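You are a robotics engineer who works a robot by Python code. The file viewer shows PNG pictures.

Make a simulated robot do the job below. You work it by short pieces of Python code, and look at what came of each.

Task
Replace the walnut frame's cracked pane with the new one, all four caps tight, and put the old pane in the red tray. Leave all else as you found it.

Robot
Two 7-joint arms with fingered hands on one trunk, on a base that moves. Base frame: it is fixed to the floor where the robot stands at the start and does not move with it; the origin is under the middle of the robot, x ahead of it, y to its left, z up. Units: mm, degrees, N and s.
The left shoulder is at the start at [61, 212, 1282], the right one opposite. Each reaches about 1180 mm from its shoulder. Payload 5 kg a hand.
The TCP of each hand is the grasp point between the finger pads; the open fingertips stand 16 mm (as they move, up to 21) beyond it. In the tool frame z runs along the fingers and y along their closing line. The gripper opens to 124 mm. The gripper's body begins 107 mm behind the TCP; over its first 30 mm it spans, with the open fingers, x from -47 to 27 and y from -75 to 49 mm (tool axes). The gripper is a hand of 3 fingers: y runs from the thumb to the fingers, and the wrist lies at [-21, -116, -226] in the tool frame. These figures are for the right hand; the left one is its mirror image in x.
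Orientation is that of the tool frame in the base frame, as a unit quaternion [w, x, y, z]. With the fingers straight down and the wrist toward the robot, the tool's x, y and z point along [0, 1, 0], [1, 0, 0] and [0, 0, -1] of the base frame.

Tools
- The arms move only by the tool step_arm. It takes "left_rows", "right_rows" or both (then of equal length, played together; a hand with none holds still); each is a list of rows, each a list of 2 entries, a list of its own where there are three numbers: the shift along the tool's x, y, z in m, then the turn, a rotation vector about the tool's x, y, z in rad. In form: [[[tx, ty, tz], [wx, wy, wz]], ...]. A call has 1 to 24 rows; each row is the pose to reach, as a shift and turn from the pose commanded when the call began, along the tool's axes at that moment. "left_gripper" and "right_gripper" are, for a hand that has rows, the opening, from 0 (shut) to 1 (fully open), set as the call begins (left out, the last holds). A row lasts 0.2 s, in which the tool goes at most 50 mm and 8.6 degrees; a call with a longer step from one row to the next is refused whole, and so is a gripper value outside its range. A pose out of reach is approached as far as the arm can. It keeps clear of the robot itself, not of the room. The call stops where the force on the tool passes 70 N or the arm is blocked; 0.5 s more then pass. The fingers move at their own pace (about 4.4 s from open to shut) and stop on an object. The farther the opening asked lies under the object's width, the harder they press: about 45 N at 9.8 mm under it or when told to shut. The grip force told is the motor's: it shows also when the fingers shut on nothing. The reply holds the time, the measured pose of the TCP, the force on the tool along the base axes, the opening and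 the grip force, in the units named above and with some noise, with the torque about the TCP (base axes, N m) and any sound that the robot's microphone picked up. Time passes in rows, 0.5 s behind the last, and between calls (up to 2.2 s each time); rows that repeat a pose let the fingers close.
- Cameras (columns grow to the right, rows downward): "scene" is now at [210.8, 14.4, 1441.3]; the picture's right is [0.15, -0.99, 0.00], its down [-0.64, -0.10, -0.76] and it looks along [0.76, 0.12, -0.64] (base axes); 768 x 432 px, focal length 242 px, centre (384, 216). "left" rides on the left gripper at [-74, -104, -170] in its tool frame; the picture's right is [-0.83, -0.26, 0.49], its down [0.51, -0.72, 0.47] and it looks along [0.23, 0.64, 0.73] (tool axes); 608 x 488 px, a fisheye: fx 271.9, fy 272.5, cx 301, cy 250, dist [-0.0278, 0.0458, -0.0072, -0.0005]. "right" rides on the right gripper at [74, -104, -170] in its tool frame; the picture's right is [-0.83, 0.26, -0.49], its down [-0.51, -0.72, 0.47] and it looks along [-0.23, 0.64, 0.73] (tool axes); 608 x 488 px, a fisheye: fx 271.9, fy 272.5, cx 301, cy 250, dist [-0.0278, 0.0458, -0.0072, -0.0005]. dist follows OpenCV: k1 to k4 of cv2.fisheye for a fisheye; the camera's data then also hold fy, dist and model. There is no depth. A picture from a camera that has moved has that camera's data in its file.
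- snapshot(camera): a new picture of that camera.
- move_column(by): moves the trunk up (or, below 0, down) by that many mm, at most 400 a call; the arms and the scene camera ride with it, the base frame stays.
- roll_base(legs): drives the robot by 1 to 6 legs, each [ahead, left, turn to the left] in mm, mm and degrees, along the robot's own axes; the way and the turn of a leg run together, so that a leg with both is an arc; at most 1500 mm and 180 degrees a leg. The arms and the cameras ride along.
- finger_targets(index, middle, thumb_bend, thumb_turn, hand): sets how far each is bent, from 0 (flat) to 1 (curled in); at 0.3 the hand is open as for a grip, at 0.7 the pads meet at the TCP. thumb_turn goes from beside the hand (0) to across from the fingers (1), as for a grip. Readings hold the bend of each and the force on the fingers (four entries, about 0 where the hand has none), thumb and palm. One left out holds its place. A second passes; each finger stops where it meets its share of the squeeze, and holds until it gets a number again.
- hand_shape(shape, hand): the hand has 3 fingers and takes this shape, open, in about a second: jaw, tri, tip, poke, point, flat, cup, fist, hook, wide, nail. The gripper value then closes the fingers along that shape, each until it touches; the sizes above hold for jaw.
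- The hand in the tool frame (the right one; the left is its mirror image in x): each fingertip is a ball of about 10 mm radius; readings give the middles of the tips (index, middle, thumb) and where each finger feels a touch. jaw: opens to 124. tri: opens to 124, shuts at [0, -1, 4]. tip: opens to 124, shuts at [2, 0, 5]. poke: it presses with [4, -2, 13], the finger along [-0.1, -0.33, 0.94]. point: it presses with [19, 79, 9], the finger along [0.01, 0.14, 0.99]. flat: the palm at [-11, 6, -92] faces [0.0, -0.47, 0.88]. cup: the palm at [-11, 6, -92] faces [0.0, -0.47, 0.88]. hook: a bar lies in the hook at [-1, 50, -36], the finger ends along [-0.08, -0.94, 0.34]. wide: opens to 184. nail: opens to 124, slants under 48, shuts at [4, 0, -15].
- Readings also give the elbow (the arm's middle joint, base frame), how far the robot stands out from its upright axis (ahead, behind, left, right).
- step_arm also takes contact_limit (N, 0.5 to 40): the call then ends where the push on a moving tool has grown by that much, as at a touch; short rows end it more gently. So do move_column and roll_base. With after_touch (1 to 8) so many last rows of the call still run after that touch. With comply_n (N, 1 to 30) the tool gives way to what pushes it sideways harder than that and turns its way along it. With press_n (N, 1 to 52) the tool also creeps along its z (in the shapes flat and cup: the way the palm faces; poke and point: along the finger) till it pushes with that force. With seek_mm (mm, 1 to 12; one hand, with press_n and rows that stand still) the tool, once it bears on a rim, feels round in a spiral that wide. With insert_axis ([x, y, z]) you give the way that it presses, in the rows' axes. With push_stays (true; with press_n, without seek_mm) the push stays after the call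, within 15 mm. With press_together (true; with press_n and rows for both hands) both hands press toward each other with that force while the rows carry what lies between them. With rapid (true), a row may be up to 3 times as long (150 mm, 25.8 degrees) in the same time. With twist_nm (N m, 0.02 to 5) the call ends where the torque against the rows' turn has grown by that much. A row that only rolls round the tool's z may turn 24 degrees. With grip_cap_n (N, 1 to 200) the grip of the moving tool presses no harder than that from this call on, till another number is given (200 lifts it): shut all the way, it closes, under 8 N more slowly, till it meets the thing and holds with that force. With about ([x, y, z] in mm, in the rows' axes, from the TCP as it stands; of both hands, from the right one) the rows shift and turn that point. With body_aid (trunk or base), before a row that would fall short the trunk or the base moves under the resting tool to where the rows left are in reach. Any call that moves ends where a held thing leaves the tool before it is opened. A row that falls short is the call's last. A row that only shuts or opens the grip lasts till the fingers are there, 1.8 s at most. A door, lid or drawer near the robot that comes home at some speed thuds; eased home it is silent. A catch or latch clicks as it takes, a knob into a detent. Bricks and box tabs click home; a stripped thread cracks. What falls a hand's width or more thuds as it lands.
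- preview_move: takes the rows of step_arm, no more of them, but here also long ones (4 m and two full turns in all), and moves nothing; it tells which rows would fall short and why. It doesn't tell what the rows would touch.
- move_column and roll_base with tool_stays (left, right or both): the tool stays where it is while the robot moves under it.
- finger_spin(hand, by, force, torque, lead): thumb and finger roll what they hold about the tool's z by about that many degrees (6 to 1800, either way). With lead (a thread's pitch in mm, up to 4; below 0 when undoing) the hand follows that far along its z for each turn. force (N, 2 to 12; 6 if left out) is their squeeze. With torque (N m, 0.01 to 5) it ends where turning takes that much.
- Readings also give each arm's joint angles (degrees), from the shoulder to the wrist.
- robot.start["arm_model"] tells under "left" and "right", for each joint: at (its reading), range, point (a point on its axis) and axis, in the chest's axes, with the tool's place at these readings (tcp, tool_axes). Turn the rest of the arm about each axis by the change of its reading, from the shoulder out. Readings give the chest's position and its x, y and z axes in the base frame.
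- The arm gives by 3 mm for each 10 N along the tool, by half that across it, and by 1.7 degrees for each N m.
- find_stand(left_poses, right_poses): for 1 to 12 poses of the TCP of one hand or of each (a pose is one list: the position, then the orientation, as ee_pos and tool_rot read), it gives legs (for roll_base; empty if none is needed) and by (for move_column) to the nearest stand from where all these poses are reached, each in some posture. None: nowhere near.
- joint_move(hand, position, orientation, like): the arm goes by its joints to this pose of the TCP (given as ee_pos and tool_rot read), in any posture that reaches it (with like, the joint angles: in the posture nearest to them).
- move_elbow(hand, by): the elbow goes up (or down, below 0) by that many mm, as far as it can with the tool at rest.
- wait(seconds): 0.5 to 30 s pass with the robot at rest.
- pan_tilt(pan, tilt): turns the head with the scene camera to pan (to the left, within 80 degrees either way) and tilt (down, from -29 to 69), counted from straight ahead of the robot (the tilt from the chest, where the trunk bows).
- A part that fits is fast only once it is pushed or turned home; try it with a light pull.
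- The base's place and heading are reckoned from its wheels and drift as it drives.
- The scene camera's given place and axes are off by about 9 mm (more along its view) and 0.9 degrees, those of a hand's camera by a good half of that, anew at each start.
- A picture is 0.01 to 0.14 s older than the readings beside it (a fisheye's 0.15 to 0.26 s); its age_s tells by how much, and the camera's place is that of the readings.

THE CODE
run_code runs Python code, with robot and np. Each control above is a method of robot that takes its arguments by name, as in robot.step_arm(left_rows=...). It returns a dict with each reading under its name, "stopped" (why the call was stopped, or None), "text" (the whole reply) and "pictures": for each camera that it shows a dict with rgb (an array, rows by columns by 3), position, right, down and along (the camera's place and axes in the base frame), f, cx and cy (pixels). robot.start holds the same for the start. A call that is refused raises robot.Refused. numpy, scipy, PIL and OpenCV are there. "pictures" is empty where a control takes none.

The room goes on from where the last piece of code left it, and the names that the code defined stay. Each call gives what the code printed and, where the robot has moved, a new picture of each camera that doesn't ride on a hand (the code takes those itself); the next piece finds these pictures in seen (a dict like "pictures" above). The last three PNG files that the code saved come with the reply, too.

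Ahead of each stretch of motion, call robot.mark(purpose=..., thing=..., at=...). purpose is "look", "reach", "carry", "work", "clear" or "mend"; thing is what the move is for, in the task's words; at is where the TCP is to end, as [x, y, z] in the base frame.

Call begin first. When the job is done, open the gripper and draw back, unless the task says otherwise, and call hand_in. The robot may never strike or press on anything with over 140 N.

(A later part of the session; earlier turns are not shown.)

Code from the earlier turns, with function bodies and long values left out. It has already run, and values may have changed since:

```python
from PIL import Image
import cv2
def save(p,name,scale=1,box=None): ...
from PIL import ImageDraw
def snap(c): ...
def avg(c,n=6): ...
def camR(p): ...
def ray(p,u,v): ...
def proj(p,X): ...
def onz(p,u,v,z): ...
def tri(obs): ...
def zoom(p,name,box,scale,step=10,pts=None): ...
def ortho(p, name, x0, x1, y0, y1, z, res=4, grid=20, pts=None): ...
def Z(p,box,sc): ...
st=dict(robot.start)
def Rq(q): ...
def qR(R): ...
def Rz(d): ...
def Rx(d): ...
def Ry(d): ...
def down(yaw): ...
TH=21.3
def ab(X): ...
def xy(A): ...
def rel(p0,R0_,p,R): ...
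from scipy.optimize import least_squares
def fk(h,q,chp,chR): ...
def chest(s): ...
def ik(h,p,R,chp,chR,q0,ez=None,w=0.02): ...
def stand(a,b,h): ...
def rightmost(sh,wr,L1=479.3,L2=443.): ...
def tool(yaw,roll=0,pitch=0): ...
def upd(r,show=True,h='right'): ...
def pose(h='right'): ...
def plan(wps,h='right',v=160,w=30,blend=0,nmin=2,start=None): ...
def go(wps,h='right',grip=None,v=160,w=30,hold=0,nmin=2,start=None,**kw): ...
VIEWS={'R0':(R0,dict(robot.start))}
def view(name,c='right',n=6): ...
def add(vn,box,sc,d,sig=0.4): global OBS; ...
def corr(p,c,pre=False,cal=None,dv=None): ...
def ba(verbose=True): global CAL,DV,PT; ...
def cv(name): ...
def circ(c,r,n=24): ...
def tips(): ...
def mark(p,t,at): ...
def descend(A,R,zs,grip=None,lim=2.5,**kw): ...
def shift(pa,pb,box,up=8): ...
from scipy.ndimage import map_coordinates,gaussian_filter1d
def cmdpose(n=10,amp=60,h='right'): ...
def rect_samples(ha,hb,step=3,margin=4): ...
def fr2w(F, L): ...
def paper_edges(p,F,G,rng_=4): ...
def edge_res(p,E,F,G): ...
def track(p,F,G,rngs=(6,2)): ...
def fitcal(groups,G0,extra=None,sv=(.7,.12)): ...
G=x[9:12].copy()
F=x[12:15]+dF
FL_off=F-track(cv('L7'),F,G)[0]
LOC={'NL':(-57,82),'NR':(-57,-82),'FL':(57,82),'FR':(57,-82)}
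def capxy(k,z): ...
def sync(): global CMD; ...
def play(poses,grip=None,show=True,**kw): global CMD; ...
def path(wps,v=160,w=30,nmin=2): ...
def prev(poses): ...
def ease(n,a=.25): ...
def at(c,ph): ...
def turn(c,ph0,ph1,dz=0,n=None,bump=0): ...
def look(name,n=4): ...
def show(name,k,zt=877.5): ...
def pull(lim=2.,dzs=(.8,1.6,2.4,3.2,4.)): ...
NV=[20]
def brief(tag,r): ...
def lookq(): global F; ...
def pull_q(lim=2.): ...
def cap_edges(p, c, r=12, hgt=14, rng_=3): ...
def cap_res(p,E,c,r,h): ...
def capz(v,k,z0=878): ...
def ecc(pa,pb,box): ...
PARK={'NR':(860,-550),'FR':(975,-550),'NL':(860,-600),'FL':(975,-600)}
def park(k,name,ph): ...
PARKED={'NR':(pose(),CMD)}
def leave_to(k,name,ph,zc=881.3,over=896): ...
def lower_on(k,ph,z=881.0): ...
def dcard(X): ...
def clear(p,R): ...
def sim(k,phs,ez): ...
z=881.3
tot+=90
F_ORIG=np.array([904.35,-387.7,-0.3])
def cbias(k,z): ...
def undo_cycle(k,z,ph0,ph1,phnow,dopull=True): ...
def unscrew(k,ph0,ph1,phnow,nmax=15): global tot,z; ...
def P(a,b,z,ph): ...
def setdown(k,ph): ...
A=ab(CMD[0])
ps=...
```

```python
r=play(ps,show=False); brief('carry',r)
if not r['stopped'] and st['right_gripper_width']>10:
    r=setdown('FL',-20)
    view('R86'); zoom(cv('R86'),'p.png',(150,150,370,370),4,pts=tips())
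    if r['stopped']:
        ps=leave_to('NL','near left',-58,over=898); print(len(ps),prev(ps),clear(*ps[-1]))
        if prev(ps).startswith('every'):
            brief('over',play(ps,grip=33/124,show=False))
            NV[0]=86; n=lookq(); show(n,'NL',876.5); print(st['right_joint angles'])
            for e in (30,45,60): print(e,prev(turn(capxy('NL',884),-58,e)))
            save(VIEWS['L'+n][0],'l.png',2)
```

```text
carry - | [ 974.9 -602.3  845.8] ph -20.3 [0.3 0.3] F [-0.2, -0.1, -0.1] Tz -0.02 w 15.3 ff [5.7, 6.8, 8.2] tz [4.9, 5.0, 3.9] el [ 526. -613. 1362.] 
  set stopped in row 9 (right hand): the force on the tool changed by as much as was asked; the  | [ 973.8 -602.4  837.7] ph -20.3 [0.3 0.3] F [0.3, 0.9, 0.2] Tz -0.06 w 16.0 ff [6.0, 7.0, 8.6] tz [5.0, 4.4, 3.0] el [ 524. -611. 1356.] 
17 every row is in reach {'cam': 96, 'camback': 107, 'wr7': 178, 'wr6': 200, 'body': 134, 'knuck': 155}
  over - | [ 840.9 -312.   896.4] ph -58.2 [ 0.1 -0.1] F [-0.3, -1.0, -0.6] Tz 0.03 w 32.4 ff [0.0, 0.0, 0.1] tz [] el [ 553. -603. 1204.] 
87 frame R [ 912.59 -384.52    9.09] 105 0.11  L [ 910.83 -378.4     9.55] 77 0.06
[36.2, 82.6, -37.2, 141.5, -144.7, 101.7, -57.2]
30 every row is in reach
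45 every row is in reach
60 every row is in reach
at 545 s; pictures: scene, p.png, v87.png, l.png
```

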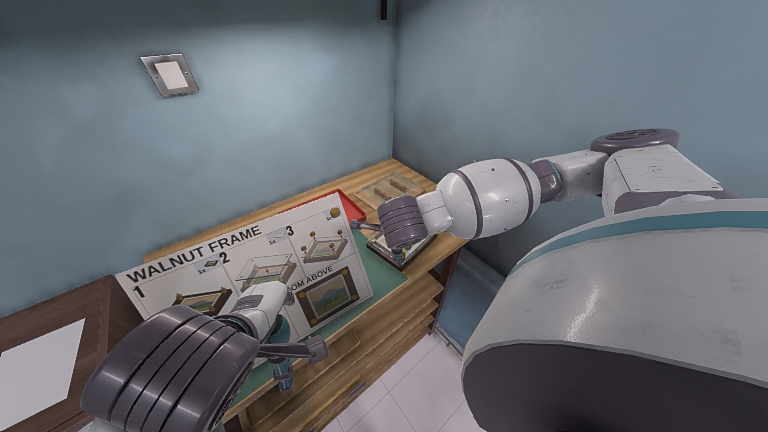

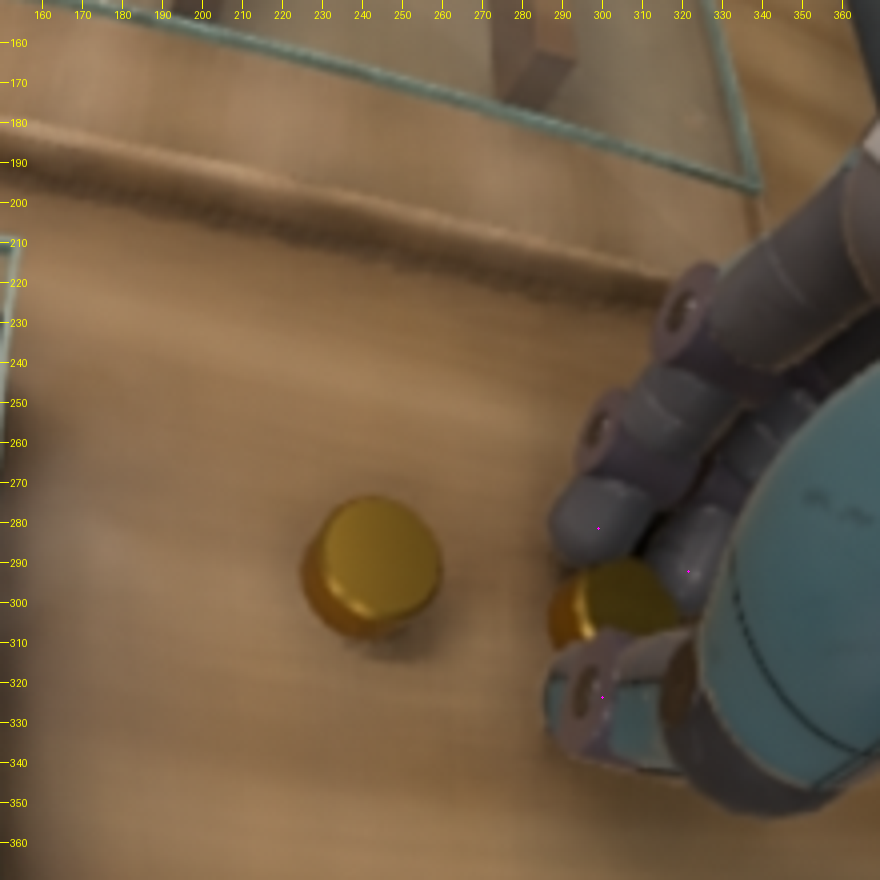

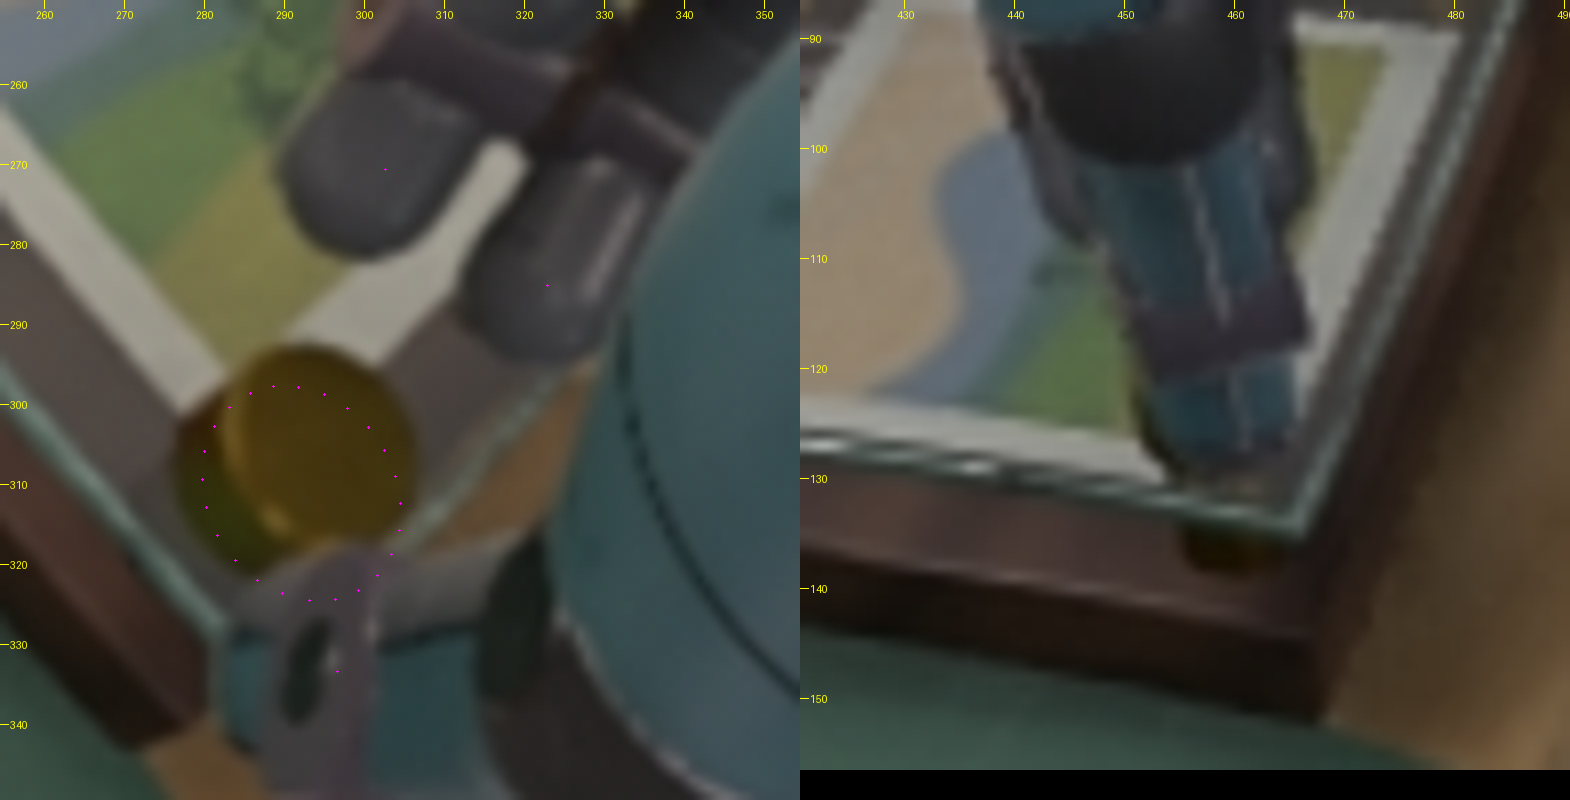

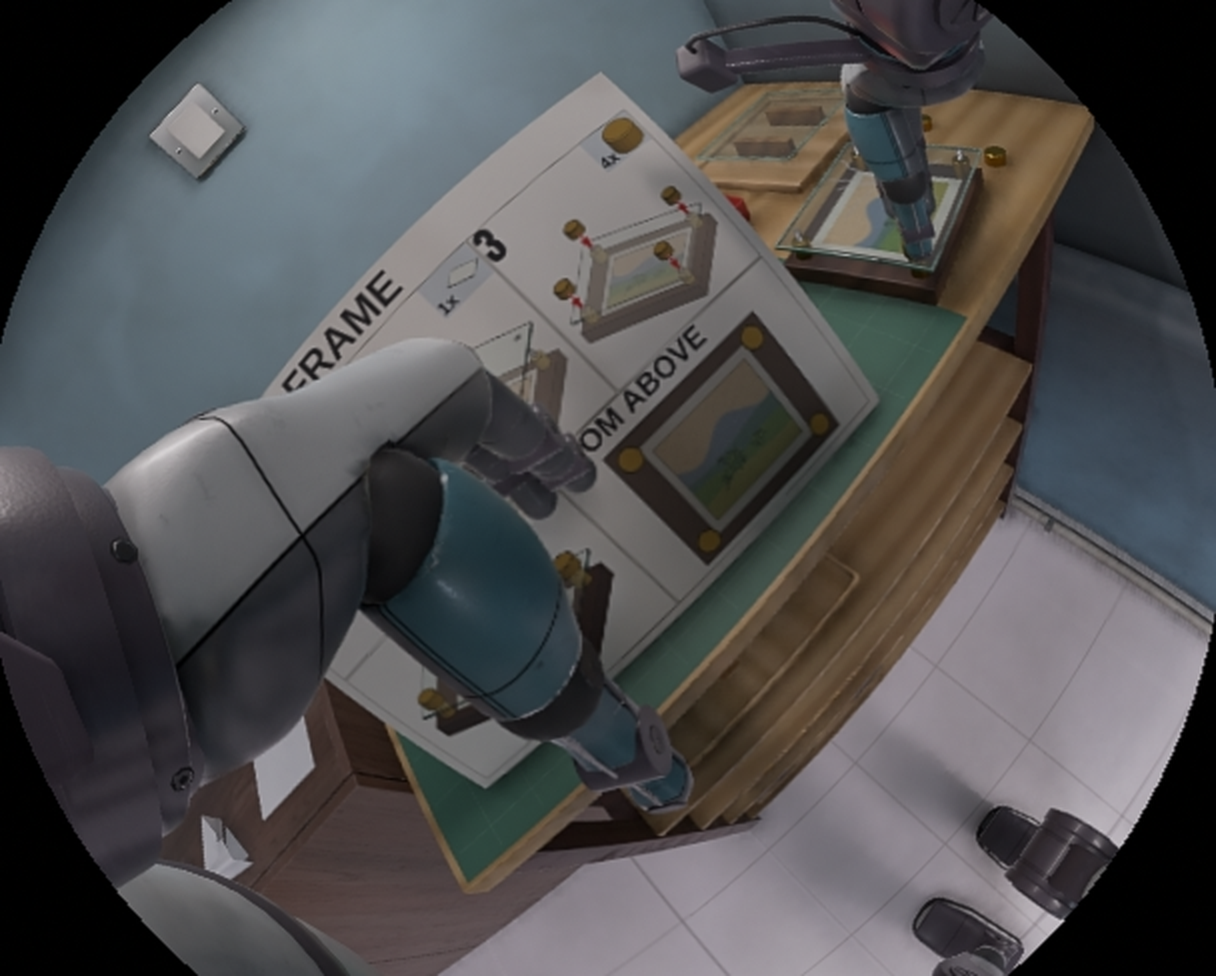

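```python
def gen_edges(p,X,Tn,rng_,thr=8,sig=6,mode='norm'):
    # X 3D points, Tn 3D tangents -> measured edge points
    uv=proj(p,X); tg=proj(p,X+Tn)-uv; tg/=np.linalg.norm(tg,axis=1)[:,None]; n=np.c_[-tg[:,1],tg[:,0]]
    im=p['rgb'].astype(float); ts=np.arange(-rng_-2,rng_+2.01,.1); out=[]
    for i in range(len(X)):
        pr=np.stack([np.mean([map_coordinates(im[...,ch],[uv[i,1]+ts*n[i,1]+k*tg[i,1],uv[i,0]+ts*n[i,0]+k*tg[i,0]],order=1) for k in(-1,0,1)],0) for ch in range(3)])
        d=np.linalg.norm(gaussian_filter1d(pr,sig,order=1,axis=1),axis=0)*10; j=20+np.argmax(d[20:-20])
        if j in(20,len(ts)-21) or d[j]<thr: continue
        out.append([i,*(uv[i]+ts[j]*n[i]),*n[i]])
    return np.array(out)
def seg(p0,p1,step=4):
    p0=np.array(p0,float);p1=np.array(p1,float);n=int(np.linalg.norm(p1-p0)/step)
    return np.c_[np.linspace(p0,p1,n+2)[1:-1],np.tile((p1-p0)/np.linalg.norm(p1-p0),(n,1))]
LSEG=[seg((-72,100,821.5),(65,100,821.5)),seg((-75,95,821.5),(-75,-95,821.5)),seg((G[0],60,G[2]),(G[0],-66,G[2])),seg((50,-G[1],G[2]),(-50,-G[1],G[2])),seg((-47.5,55,G[2]),(-47.5,-58,G[2])),seg((45,-100,G[2]),(-45,-100,G[2]))]
LID=np.concatenate([np.full(len(s),i) for i,s in enumerate(LSEG)]); LS=np.concatenate(LSEG); LB=np.zeros(len(LSEG))
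def trackL(p,F0,rngs=(2.5,1.5)):
    f=np.array(F0)
    for rg in rngs:
        X=fr2w(f,LS[:,:3]); E=gen_edges(p,X,fr2w(f,LS[:,:3]+LS[:,3:])-X,rg); ii=E[:,0].astype(int)
        fun=lambda f:((proj(p,fr2w(f,LS[ii,:3]))-E[:,1:3])*E[:,3:5]).sum(1)-LB[LID[ii]]
        s=least_squares(fun,f,loss='cauchy',f_scale=.3); f=s.x
    return f,len(E),np.median(np.abs(s.fun))
# per-edge bias from trusted views
acc=[]
for v,f in [('L10',[904.26,-388.5,-.04]),('L22',[905.03,-388.52,.61]),('L42',[908.44,-390.86,2.91]),('L68',[914.76,-391.59,6.59])]:
    p=cv(v); f=np.array(f)-FL_off; X=fr2w(f,LS[:,:3]); E=gen_edges(p,X,fr2w(f,LS[:,:3]+LS[:,3:])-X,2); ii=E[:,0].astype(int)
    r_=((proj(p,X[ii])-E[:,1:3])*E[:,3:5]).sum(1); acc.append([np.median(r_[LID[ii]==j]) for j in range(len(LSEG))])
print(np.array(acc)); LB=np.nanmean(acc,0)
f=np.array([914.8,-391.6,6.6])
for n in list(range(69,86))+[87]:
    f,ne,m=trackL(cv('L%d'%n),f-FL_off); f=f+FL_off; print(n,f,ne,round(m,2))
F=f
def look(name,n=4):
    view('R'+name,n=n);view('L'+name,'left',n=n)
    fl,ne,m2=trackL(cv('L'+name),F-FL_off)
    try: fr,E,m=track(cv('R'+name),fl+FL_off,G)
    except Exception: fr,E,m=fl+FL_off,[],9
    print(name,'frame R',fr,len(E),round(m,2),' L',fl+FL_off,ne,round(m2,2))
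    return fr,fl+FL_off
```

```text
[[-0.25  0.1   0.    0.   -0.2  -0.5 ]
 [-0.3   0.1   0.    0.   -0.15 -0.4 ]
 [-0.3   0.    0.    0.   -0.2  -0.5 ]
 [-0.3  -0.1   0.    0.   -0.2  -0.6 ]]
69 [ 914.7  -391.58    6.59] 181 0.1
70 [ 915.36 -390.66    6.81] 184 0.1
71 [ 915.82 -390.56    6.81] 180 0.1
72 [ 915.66 -390.46    6.83] 184 0.1
73 [ 915.68 -390.36    6.83] 183 0.1
74 [ 915.18 -390.67    7.08] 183 0.1
75 [ 915.06 -390.01    7.21] 183 0.1
76 [ 914.92 -390.26    7.23] 183 0.09
77 [ 914.3  -389.1     7.39] 182 0.1
78 [ 914.9  -389.24    7.62] 185 0.09
79 [ 914.65 -388.8     7.73] 182 0.09
80 [ 913.18 -389.27    7.89] 184 0.1
81 [ 912.65 -389.51    7.66] 184 0.09
82 [ 911.74 -387.84    8.04] 184 0.11
83 [ 912.02 -386.01    8.75] 183 0.1
84 [ 911.69 -385.14    9.23] 184 0.11
85 [ 912.01 -384.37    9.32] 182 0.11
87 [ 912.02 -384.7     9.29] 141 0.11
at 545 s; pictures: none, as the robot has not moved
```

```python
lower_on('NL',-62,881.3)
mark('work','near left cap',capxy('NL',886))
z=881.5; tot=0
res=undo_cycle('NL',z,-62,35,None,False); tot+=97; print(st['right_joint angles'])
res=unscrew('NL',-66,38,35,1); print(st['right_joint angles'],clear(*at(capxy('NL',882),-66)))
show(str(NV[0]),'NL')
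```

```text
down - | [ 840.9 -312.7  880.1] ph -61.9 [-0.1  0. ] F [-0.5, 0.5, 0.6] Tz 0.0 w 32.4 ff [0.0, 0.0, 0.1] tz [] el [ 556. -599. 1183.] 
  turn - | [ 841.1 -314.2  880.3] ph 34.9 [0.2 0.2] F [0.9, -4.0, -0.1] Tz 0.01 w 16.8 ff [4.3, 5.9, 9.5] tz [5.1, 5.3, 3.1] el [ 528. -592. 1429.] 
88 frame R [ 911.78 -383.54    8.94] 59 0.07  L [ 911.74 -382.8     8.74] 150 0.11
[24.0, 110.8, -43.6, 131.0, -142.7, 10.7, -130.6]
  turn - | [ 842.5 -310.8  881.6] ph 38.0 [-0.2  0.2] F [2.3, -2.7, -0.2] Tz -0.02 w 18.7 ff [4.9, 6.9, 10.1] tz [5.2, 4.8, 2.3] el [ 533. -591. 1434.] 
89 frame R [ 916.4  -381.04    8.7 ] 66 0.08  L [ 912.31 -380.69    7.82] 143 0.11
== 201 on
[21.6, 111.5, -41.7, 130.6, -139.1, 8.6, -136.1] {'cam': 70, 'camback': 79, 'wr7': 155, 'wr6': 177, 'body': 124, 'knuck': 152}
at 562 s; pictures: scene, v89.png
```

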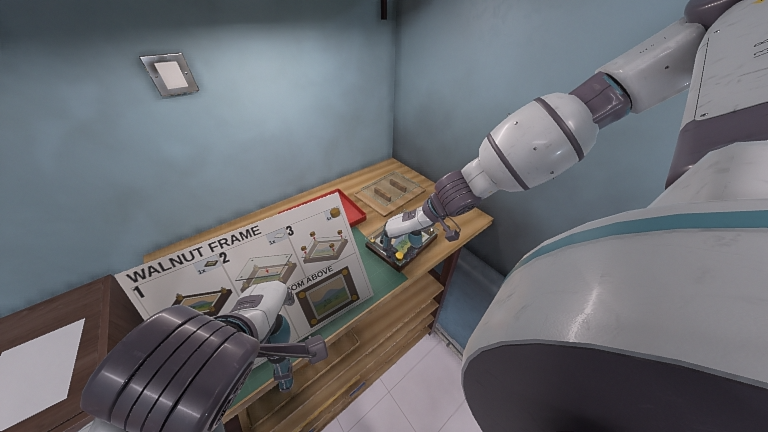

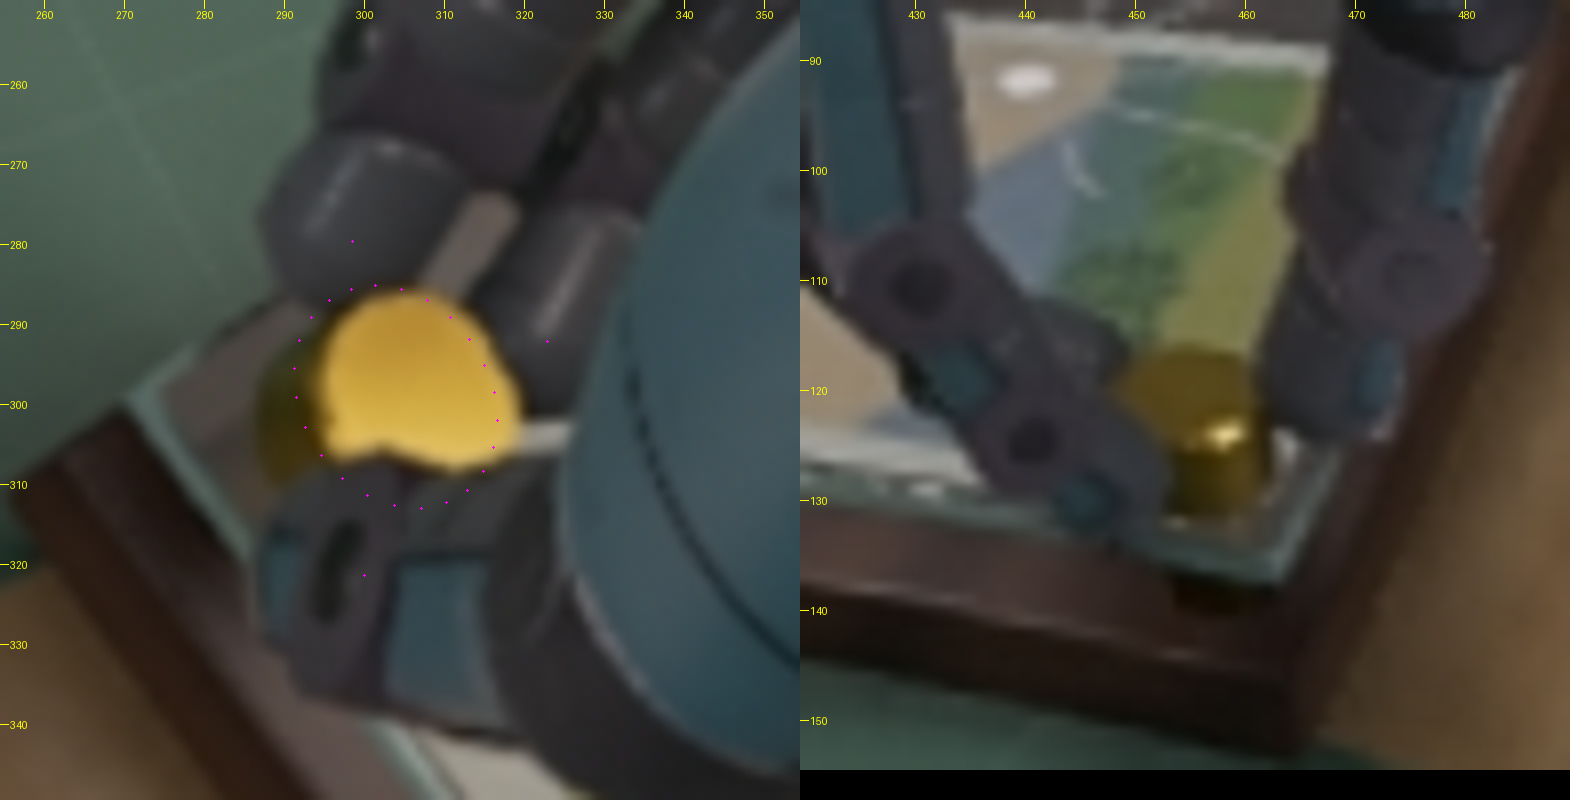

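```python
BIAS=xy([0,-1.2,0]); GOAL={'NL':(852,-312),'FL':(962,-310),'NR':(847,-470),'FR':(962,-470)}
def cbias(k,z): return capxy(k,z)+BIAS
def adapt(k,cb):
    global BIAS
    c=capxy(k,0); d=xy([*GOAL[k],0])-c; n=np.linalg.norm(d); want=d/max(n,1e-6)*min(.8,.2*n)
    BIAS=BIAS-.35*((c-cb)-want); n=np.linalg.norm(BIAS)
    if n>2.2: BIAS*=2.2/n
def unscrew(k,ph0,ph1,phnow,nmax=15):
    global z,tot
    for i in range(nmax):
        z=881.5+min(4.2,tot/360)*.9; Fb=F.copy(); cb=capxy(k,0)
        if clear(*at(capxy(k,882),ph0))['cam']<55: print('near card'); return 'card'
        res=undo_cycle(k,z,ph0,ph1,phnow,tot+ph1-ph0>=1480); tot+=ph1-ph0; phnow=ph1; adapt(k,cb)
        print('==',tot,res,'cap',ab(capxy(k,0))[:2],'bias',ab(BIAS)[:2])
        if res!='on' or np.abs(F-Fb).max()>3 or abs(st['right_torque'][2])>.12 or st['right_gripper_width']<10 or ab(st['right_elbow'])[1]<-645: break
    return res
res=unscrew('NL',-66,30,38)
show(str(NV[0]),'NL'); print(st['right_joint angles'])
```

```text
turn - | [ 842.9 -309.   881.7] ph 29.9 [0. 0.] F [3.1, -2.0, 0.5] Tz -0.03 w 15.4 ff [5.0, 8.1, 9.3] tz [4.7, 5.3, 2.6] el [ 505. -605. 1393.] 
90 frame R [ 911.21 -381.16    7.71] 54 0.07  L [ 910.99 -380.1     7.68] 145 0.13
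== 297 on cap [ 843.54 -306.45] bias [ 0.63 -1.62]
  turn - | [ 843.5 -308.1  881.4] ph 30.3 [-0.1 -0.1] F [3.3, -1.5, -0.3] Tz -0.04 w 17.1 ff [6.4, 6.1, 8.8] tz [5.5, 3.9, 2.8] el [ 500. -608. 1396.] 
91 frame R [ 913.07 -381.86    7.75] 47 0.06  L [ 910.64 -379.58    7.58] 145 0.11
== 393 on cap [ 843.32 -305.82] bias [ 0.94 -1.99]
  turn - | [ 843.9 -308.4  881. ] ph 30.0 [-0.2 -0.1] F [2.1, -0.6, -1.8] Tz -0.01 w 16.1 ff [5.9, 7.6, 9.7] tz [5.2, 4.7, 3.3] el [ 493. -610. 1389.] 
92 frame R [ 912.28 -382.1     7.52] 54 0.07  L [ 910.67 -379.41    7.51] 143 0.11
== 489 on cap [ 843.45 -305.57] bias [ 0.98 -1.97]
  turn - | [ 843.5 -307.9  882.2] ph 29.9 [ 0.  -0.1] F [1.6, -1.1, -0.4] Tz -0.02 w 15.8 ff [5.2, 4.5, 8.2] tz [4.7, 5.1, 2.8] el [ 492. -609. 1385.] 
93 frame R [ 907.77 -381.4     7.68] 57 0.1  L [ 910.7  -379.08    7.56] 146 0.11
== 585 on cap [ 843.4  -305.29] bias [ 1.05 -1.93]
  turn - | [ 843.  -308.1  880.9] ph 30.1 [ 0.  -0.1] F [-2.3, 0.8, -0.6] Tz -0.02 w 13.3 ff [7.7, 5.2, 12.4] tz [5.9, 4.7, 3.5] el [ 495. -612. 1383.] 
94 frame R [ 908.35 -381.58    8.48] 61 0.12  L [ 911.32 -378.35    7.76] 144 0.16
== 681 on cap [ 843.77 -304.8 ] bias [ 0.97 -1.97]
  turn - | [ 843.5 -306.8  881.9] ph 30.1 [-0.1  0.1] F [-1.1, 0.5, 0.1] Tz 0.01 w 16.8 ff [3.3, 5.4, 8.1] tz [4.4, 4.8, 2.5] el [ 492. -613. 1382.] 
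95 frame R [ 907.43 -381.55    7.65] 59 0.09  L [ 911.68 -378.53    7.42] 139 0.12
== 777 on cap [ 844.57 -304.59] bias [ 0.81 -2.04]
  turn - | [ 844.2 -308.1  882.5] ph 30.1 [-0.3  0. ] F [2.4, -2.6, 1.2] Tz -0.03 w 17.4 ff [4.5, 7.1, 10.3] tz [4.3, 5.1, 2.2] el [ 487. -614. 1378.] 
96 frame R [ 913.5  -380.37    7.26] 47 0.05  L [ 911.17 -376.85    7.47] 142 0.2
== 873 on cap [ 843.99 -302.96] bias [ 0.86 -2.02]
  turn - | [ 843.3 -306.4  882.5] ph 29.9 [-0.3  0. ] F [2.2, -1.2, -0.2] Tz 0.0 w 19.2 ff [4.1, 7.6, 8.1] tz [4.0, 5.5, 3.3] el [ 485. -612. 1371.] 
97 frame R [ 905.57 -377.68    6.64] 61 0.12  L [ 910.37 -375.98    6.73] 135 0.16
== 969 on cap [ 844.15 -301.22] bias [ 0.71 -2.08]
  turn - | [ 843.  -304.9  882.2] ph 29.9 [0.  0.3] F [2.3, -0.5, 0.6] Tz -0.02 w 16.9 ff [5.0, 7.4, 6.6] tz [4.9, 5.2, 2.7] el [ 484. -613. 1371.] 
98 frame R [ 910.19 -377.59    6.39] 53 0.07  L [ 908.88 -374.64    6.41] 134 0.18
== 1065 on cap [ 843.08 -299.52] bias [ 0.87 -2.02]
  turn - | [ 842.9 -301.6  881.4] ph 29.9 [-0.3  0. ] F [2.8, 0.3, 0.2] Tz -0.07 w 16.4 ff [4.6, 5.4, 7.0] tz [4.7, 5.4, 2.7] el [ 483. -615. 1368.] 
99 frame R [ 908.73 -375.16    6.62] 58 0.08  L [ 908.14 -373.42    6.4 ] 134 0.19
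== 1161 on cap [ 842.35 -298.29] bias [ 0.95 -1.99]
  turn - | [ 842.8 -301.4  885.2] ph 29.8 [0.1 0. ] F [-0.7, -1.9, 0.3] Tz 0.02 w 14.3 ff [6.5, 6.7, 12.6] tz [4.9, 5.1, 4.5] el [ 483. -617. 1368.] 
100 frame R [ 906.37 -376.66    6.74] 61 0.12  L [ 908.44 -373.34    6.44] 138 0.18
== 1257 on cap [ 842.6  -298.25] bias [ 0.92 -2.  ]
  turn - | [ 843.1 -302.2  884.4] ph 29.8 [0.1 0. ] F [-0.2, -1.1, 0.3] Tz -0.03 w 15.8 ff [4.9, 5.2, 9.1] tz [5.0, 4.9, 3.2] el [ 479. -616. 1363.] 
101 frame R [ 905.37 -375.1     6.68] 59 0.08  L [ 908.62 -373.01    6.28] 138 0.2
== 1353 on cap [ 842.99 -297.73] bias [ 0.79 -2.05]
  turn - | [ 843.3 -301.4  884.5] ph 29.9 [0.1 0.1] F [0.5, -1.7, 0.5] Tz -0.04 w 17.5 ff [3.7, 4.2, 7.2] tz [5.1, 5.5, 3.5] el [ 480. -617. 1363.] 
102 frame R [ 912.52 -375.19    6.15] 49 0.04  L [ 908.62 -372.76    6.23] 134 0.17
== 1449 on cap [ 843.05 -297.43] bias [ 0.78 -2.06]
  turn - | [ 843.6 -299.9  885.5] ph 29.9 [-0.3  0. ] F [1.3, 0.3, -0.7] Tz 0.03 w 16.7 ff [4.9, 3.8, 6.9] tz [4.6, 4.0, 3.2] el [ 476. -618. 1358.] 
  pull - | [ 844.  -300.3  890.7] ph 29.9 [-0.1 -0. ] F [0.0, -0.7, -1.1] Tz -0.01 w 16.5 ff [5.2, 3.7, 6.7] tz [4.9, 4.8, 3.2] el [ 476. -617. 1362.] 
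103 frame R [ 909.07 -376.13    6.08] 49 0.06  L [ 908.35 -373.01    6.25] 138 0.2
== 1545 free cap [ 842.75 -297.71] bias [ 0.94 -1.99]
[53.1, 104.2, -64.3, 133.9, -131.0, 23.6, -143.0]
at 704 s; pictures: scene, v103.png
```

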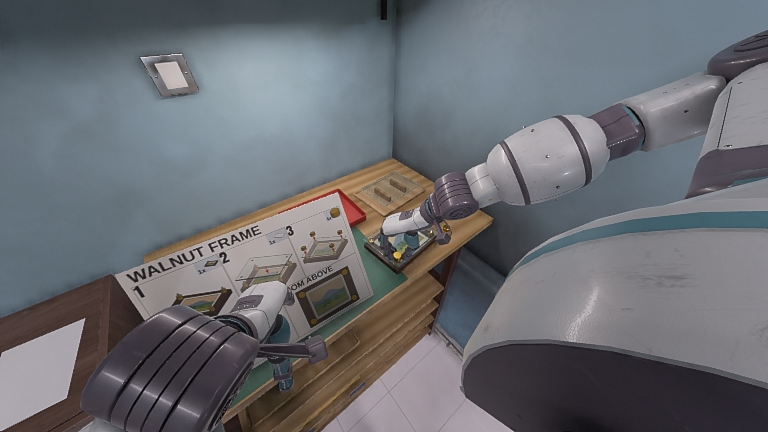

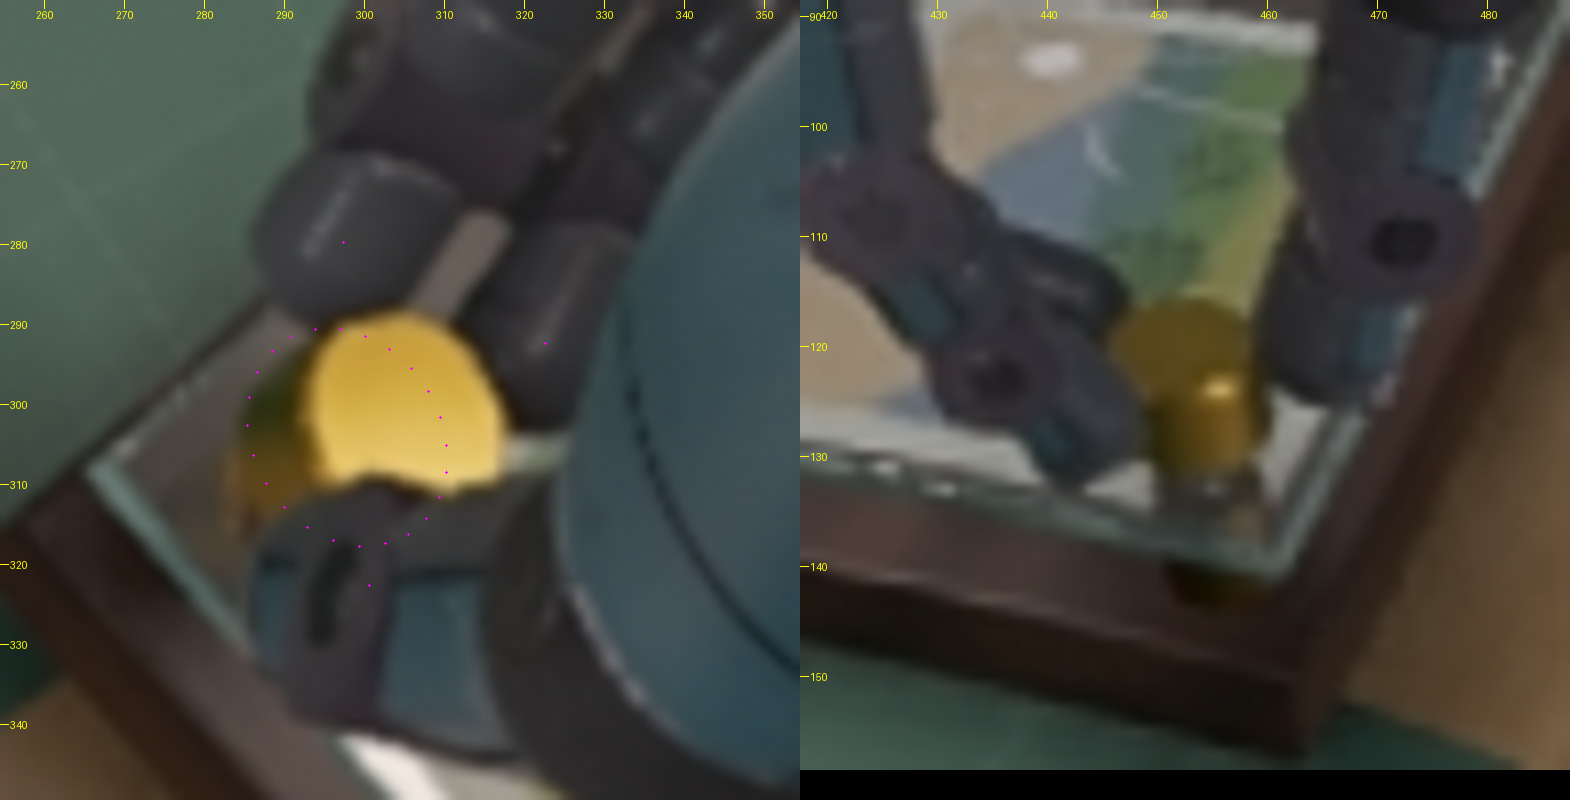

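```python
A=ab(CMD[0]); PARK['NL']=(865,-604)
mark('carry','near left cap',xy([865,-604,837]))
ps=path([P(A[0],A[1],904,30),P(A[0],A[1]-30,920,20),P(860,-510,920,-14),P(865,-597,885,-20),P(865,-604,849,-20)],v=160,w=35)
assert prev(ps).startswith('every')
r=play(ps,show=False); brief('carry',r)
assert not r['stopped'] and st['right_gripper_width']>10
r=setdown('NL',-20); assert r['stopped']
view('R104'); NV[0]=104
mark('reach','cracked pane',xy([F[0],F[1],850]))
ps=[CMD]+path([P(865,-604,868,-20),P(872,-570,915,-15),P(F[0],F[1],925,F[2])],v=160)
assert prev(ps).startswith('every')
brief('over',play(ps,grip=36/124,show=False))
r=upd(robot.hand_shape(shape='wide',hand='right'))
n=lookq()
save(VIEWS['R'+n][0],'r.png',2); zoom(cv('L'+n),'l.png',(340,0,530,170),7,pts=tips())
print(clear(*CMD))
```

```text
carry - | [ 864.8 -604.2  849.5] ph -20.0 [0.2 0.1] F [0.0, -0.3, -0.8] Tz 0.01 w 16.0 ff [3.9, 3.1, 6.4] tz [5.2, 4.6, 2.1] el [ 422. -617. 1370.] 
  set stopped in row 9 (right hand): the force on the tool changed by as much as was asked; the  | [ 865.1 -603.9  837.6] ph -20.0 [0.2 0.1] F [0.9, -0.4, 0.9] Tz 0.04 w 15.4 ff [5.8, 4.5, 7.4] tz [4.8, 5.1, 2.9] el [ 429. -620. 1367.] 
  over - | [ 909.1 -374.   925.6] ph 6.2 [0.5 0.1] F [-0.8, 0.8, 0.2] Tz -0.02 w 36.8 ff [0.1, 0.0, 0.0] tz [] el [ 469. -615. 1368.] 
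stopped: None | t 714.6 | ab [ 909.2 -373.9  925.6] ypr [27.5  0.5  0. ] F [0.4, 0.6, -0.1] T [-0.02, -0.01, 0.01] w 176.6 g 0.1 ff [0.1, 0.0, 0.1, 0.0, 0.0, 0.0]
   tips [[8.6, 99.3, -18.3], [-15.0, 99.7, -17.0], [-1.6, -101.1, -16.4]] q [56.9, 104.6, -61.5, 128.2, -131.6, 33.3, -123.9] elbow [ 469. -615. 1368.]
105 frame R [ 911.23 -375.3     6.04] 118 0.09  L [ 908.13 -372.82    6.12] 180 0.11
{'cam': 189, 'camback': 203, 'wr7': 261, 'wr6': 274, 'body': 175, 'knuck': 171}
at 715 s; pictures: scene, r.png, l.png
```

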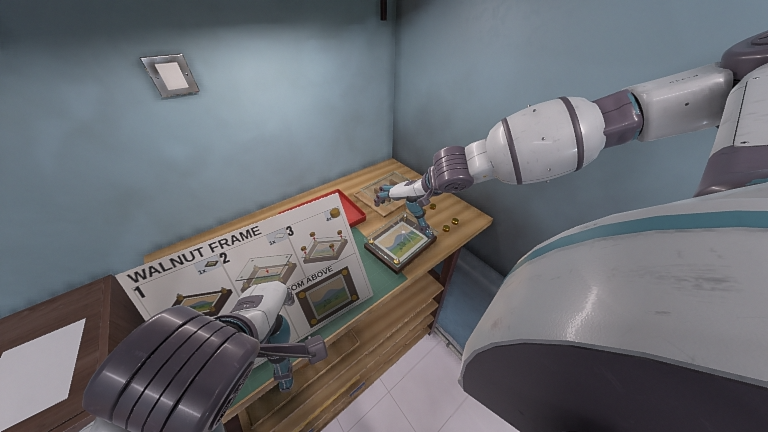

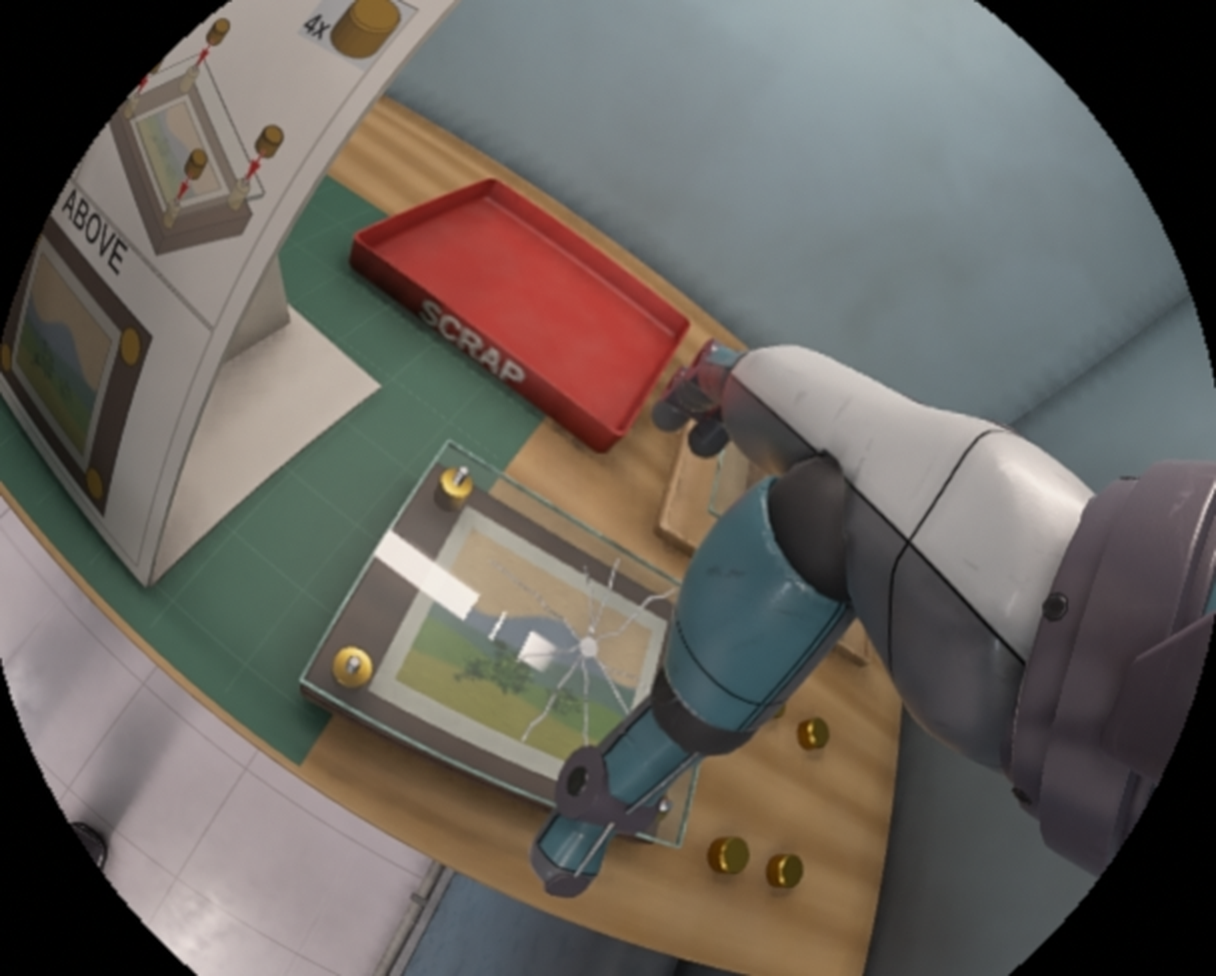

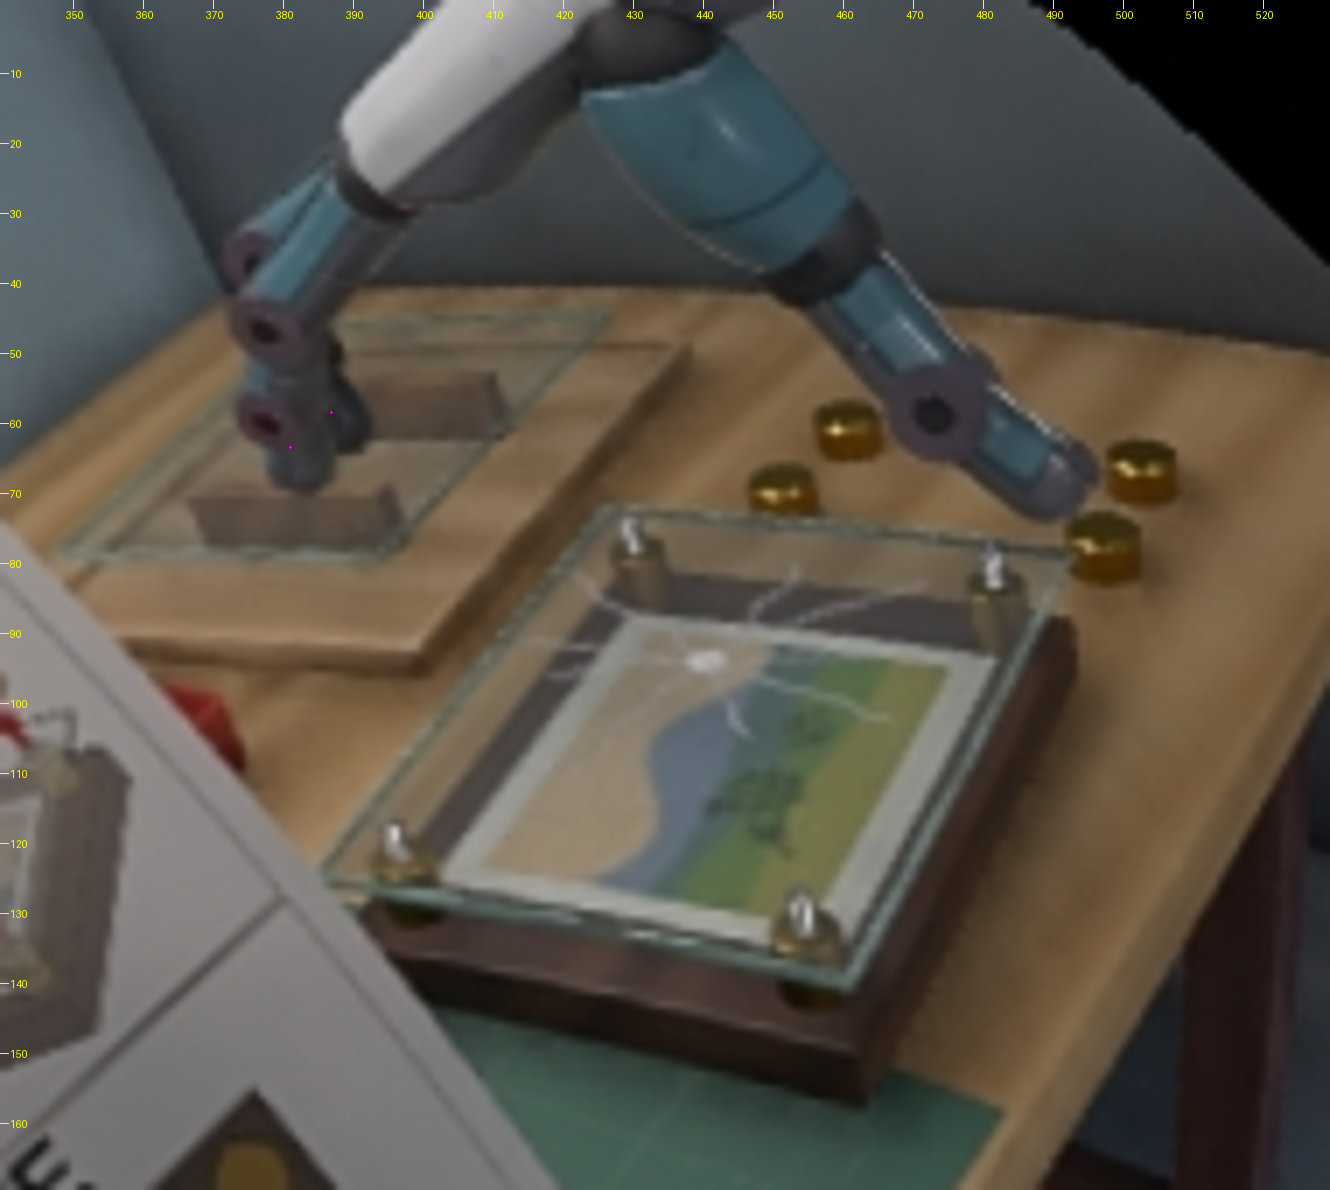

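```python
def side(vn,name=None,x=0,res=4,box=(-130,130,-120,45),gain=1.5):
    p=cv(vn); s=VIEWS[vn][1]; t=np.array(s['right_ee_pos']);R=Rq(s['right_tool_rot'])
    ys=box[1]-(np.arange((box[1]-box[0])*res)+.5)/res; zs=box[2]+(np.arange((box[3]-box[2])*res)+.5)/res
    Zz,Y=np.meshgrid(zs,ys,indexing='ij'); Pp=np.stack([np.full_like(Y,x),Y,Zz],-1)@R.T+t
    uv=proj(p,Pp).astype(np.float32); a=np.clip(cv2.remap(p['rgb'],uv[...,0],uv[...,1],cv2.INTER_CUBIC)*gain,0,255).astype(np.uint8)
    im=Image.fromarray(a); d=ImageDraw.Draw(im)
    for y in range(box[0]//20*20+20,box[1],20):
        d.text(((box[1]-y)*res-8,2),str(y),fill=(255,255,0))
        for zz in range(box[2]//20*20+20,box[3],20):
            cx,cy=(box[1]-y)*res,(zz-box[2])*res; d.point([(cx,cy),(cx+1,cy),(cx,cy+1),(cx-1,cy),(cx,cy-1)],fill=(0,255,255)); d.text((2,cy-5),str(zz),fill=(255,255,0))
    for q in s['right_fingertips']:
        cx,cy=(box[1]-q[1])*res,(q[2]-box[2])*res; d.ellipse([cx-2,cy-2,cx+2,cy+2],fill=(255,0,255))
    if name: im.save(name)
    return im
print(st['right_bend'])
side('L105','a.png'); side('L3','b.png')
A_=side('R0',res=3);B_=side('R105',res=3);C_=side('R1',res=3);D_=side('S0',res=3)
C=Image.new('RGB',(A_.width*2,A_.height*2));C.paste(A_,(0,0));C.paste(B_,(A_.width,0));C.paste(C_,(0,A_.height));C.paste(D_,(A_.width,A_.height));C.save('c.png')
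```

```text
[0.16, 0.17, 0.0, 1.0]
at 715 s; pictures: a.png, b.png, c.png
```

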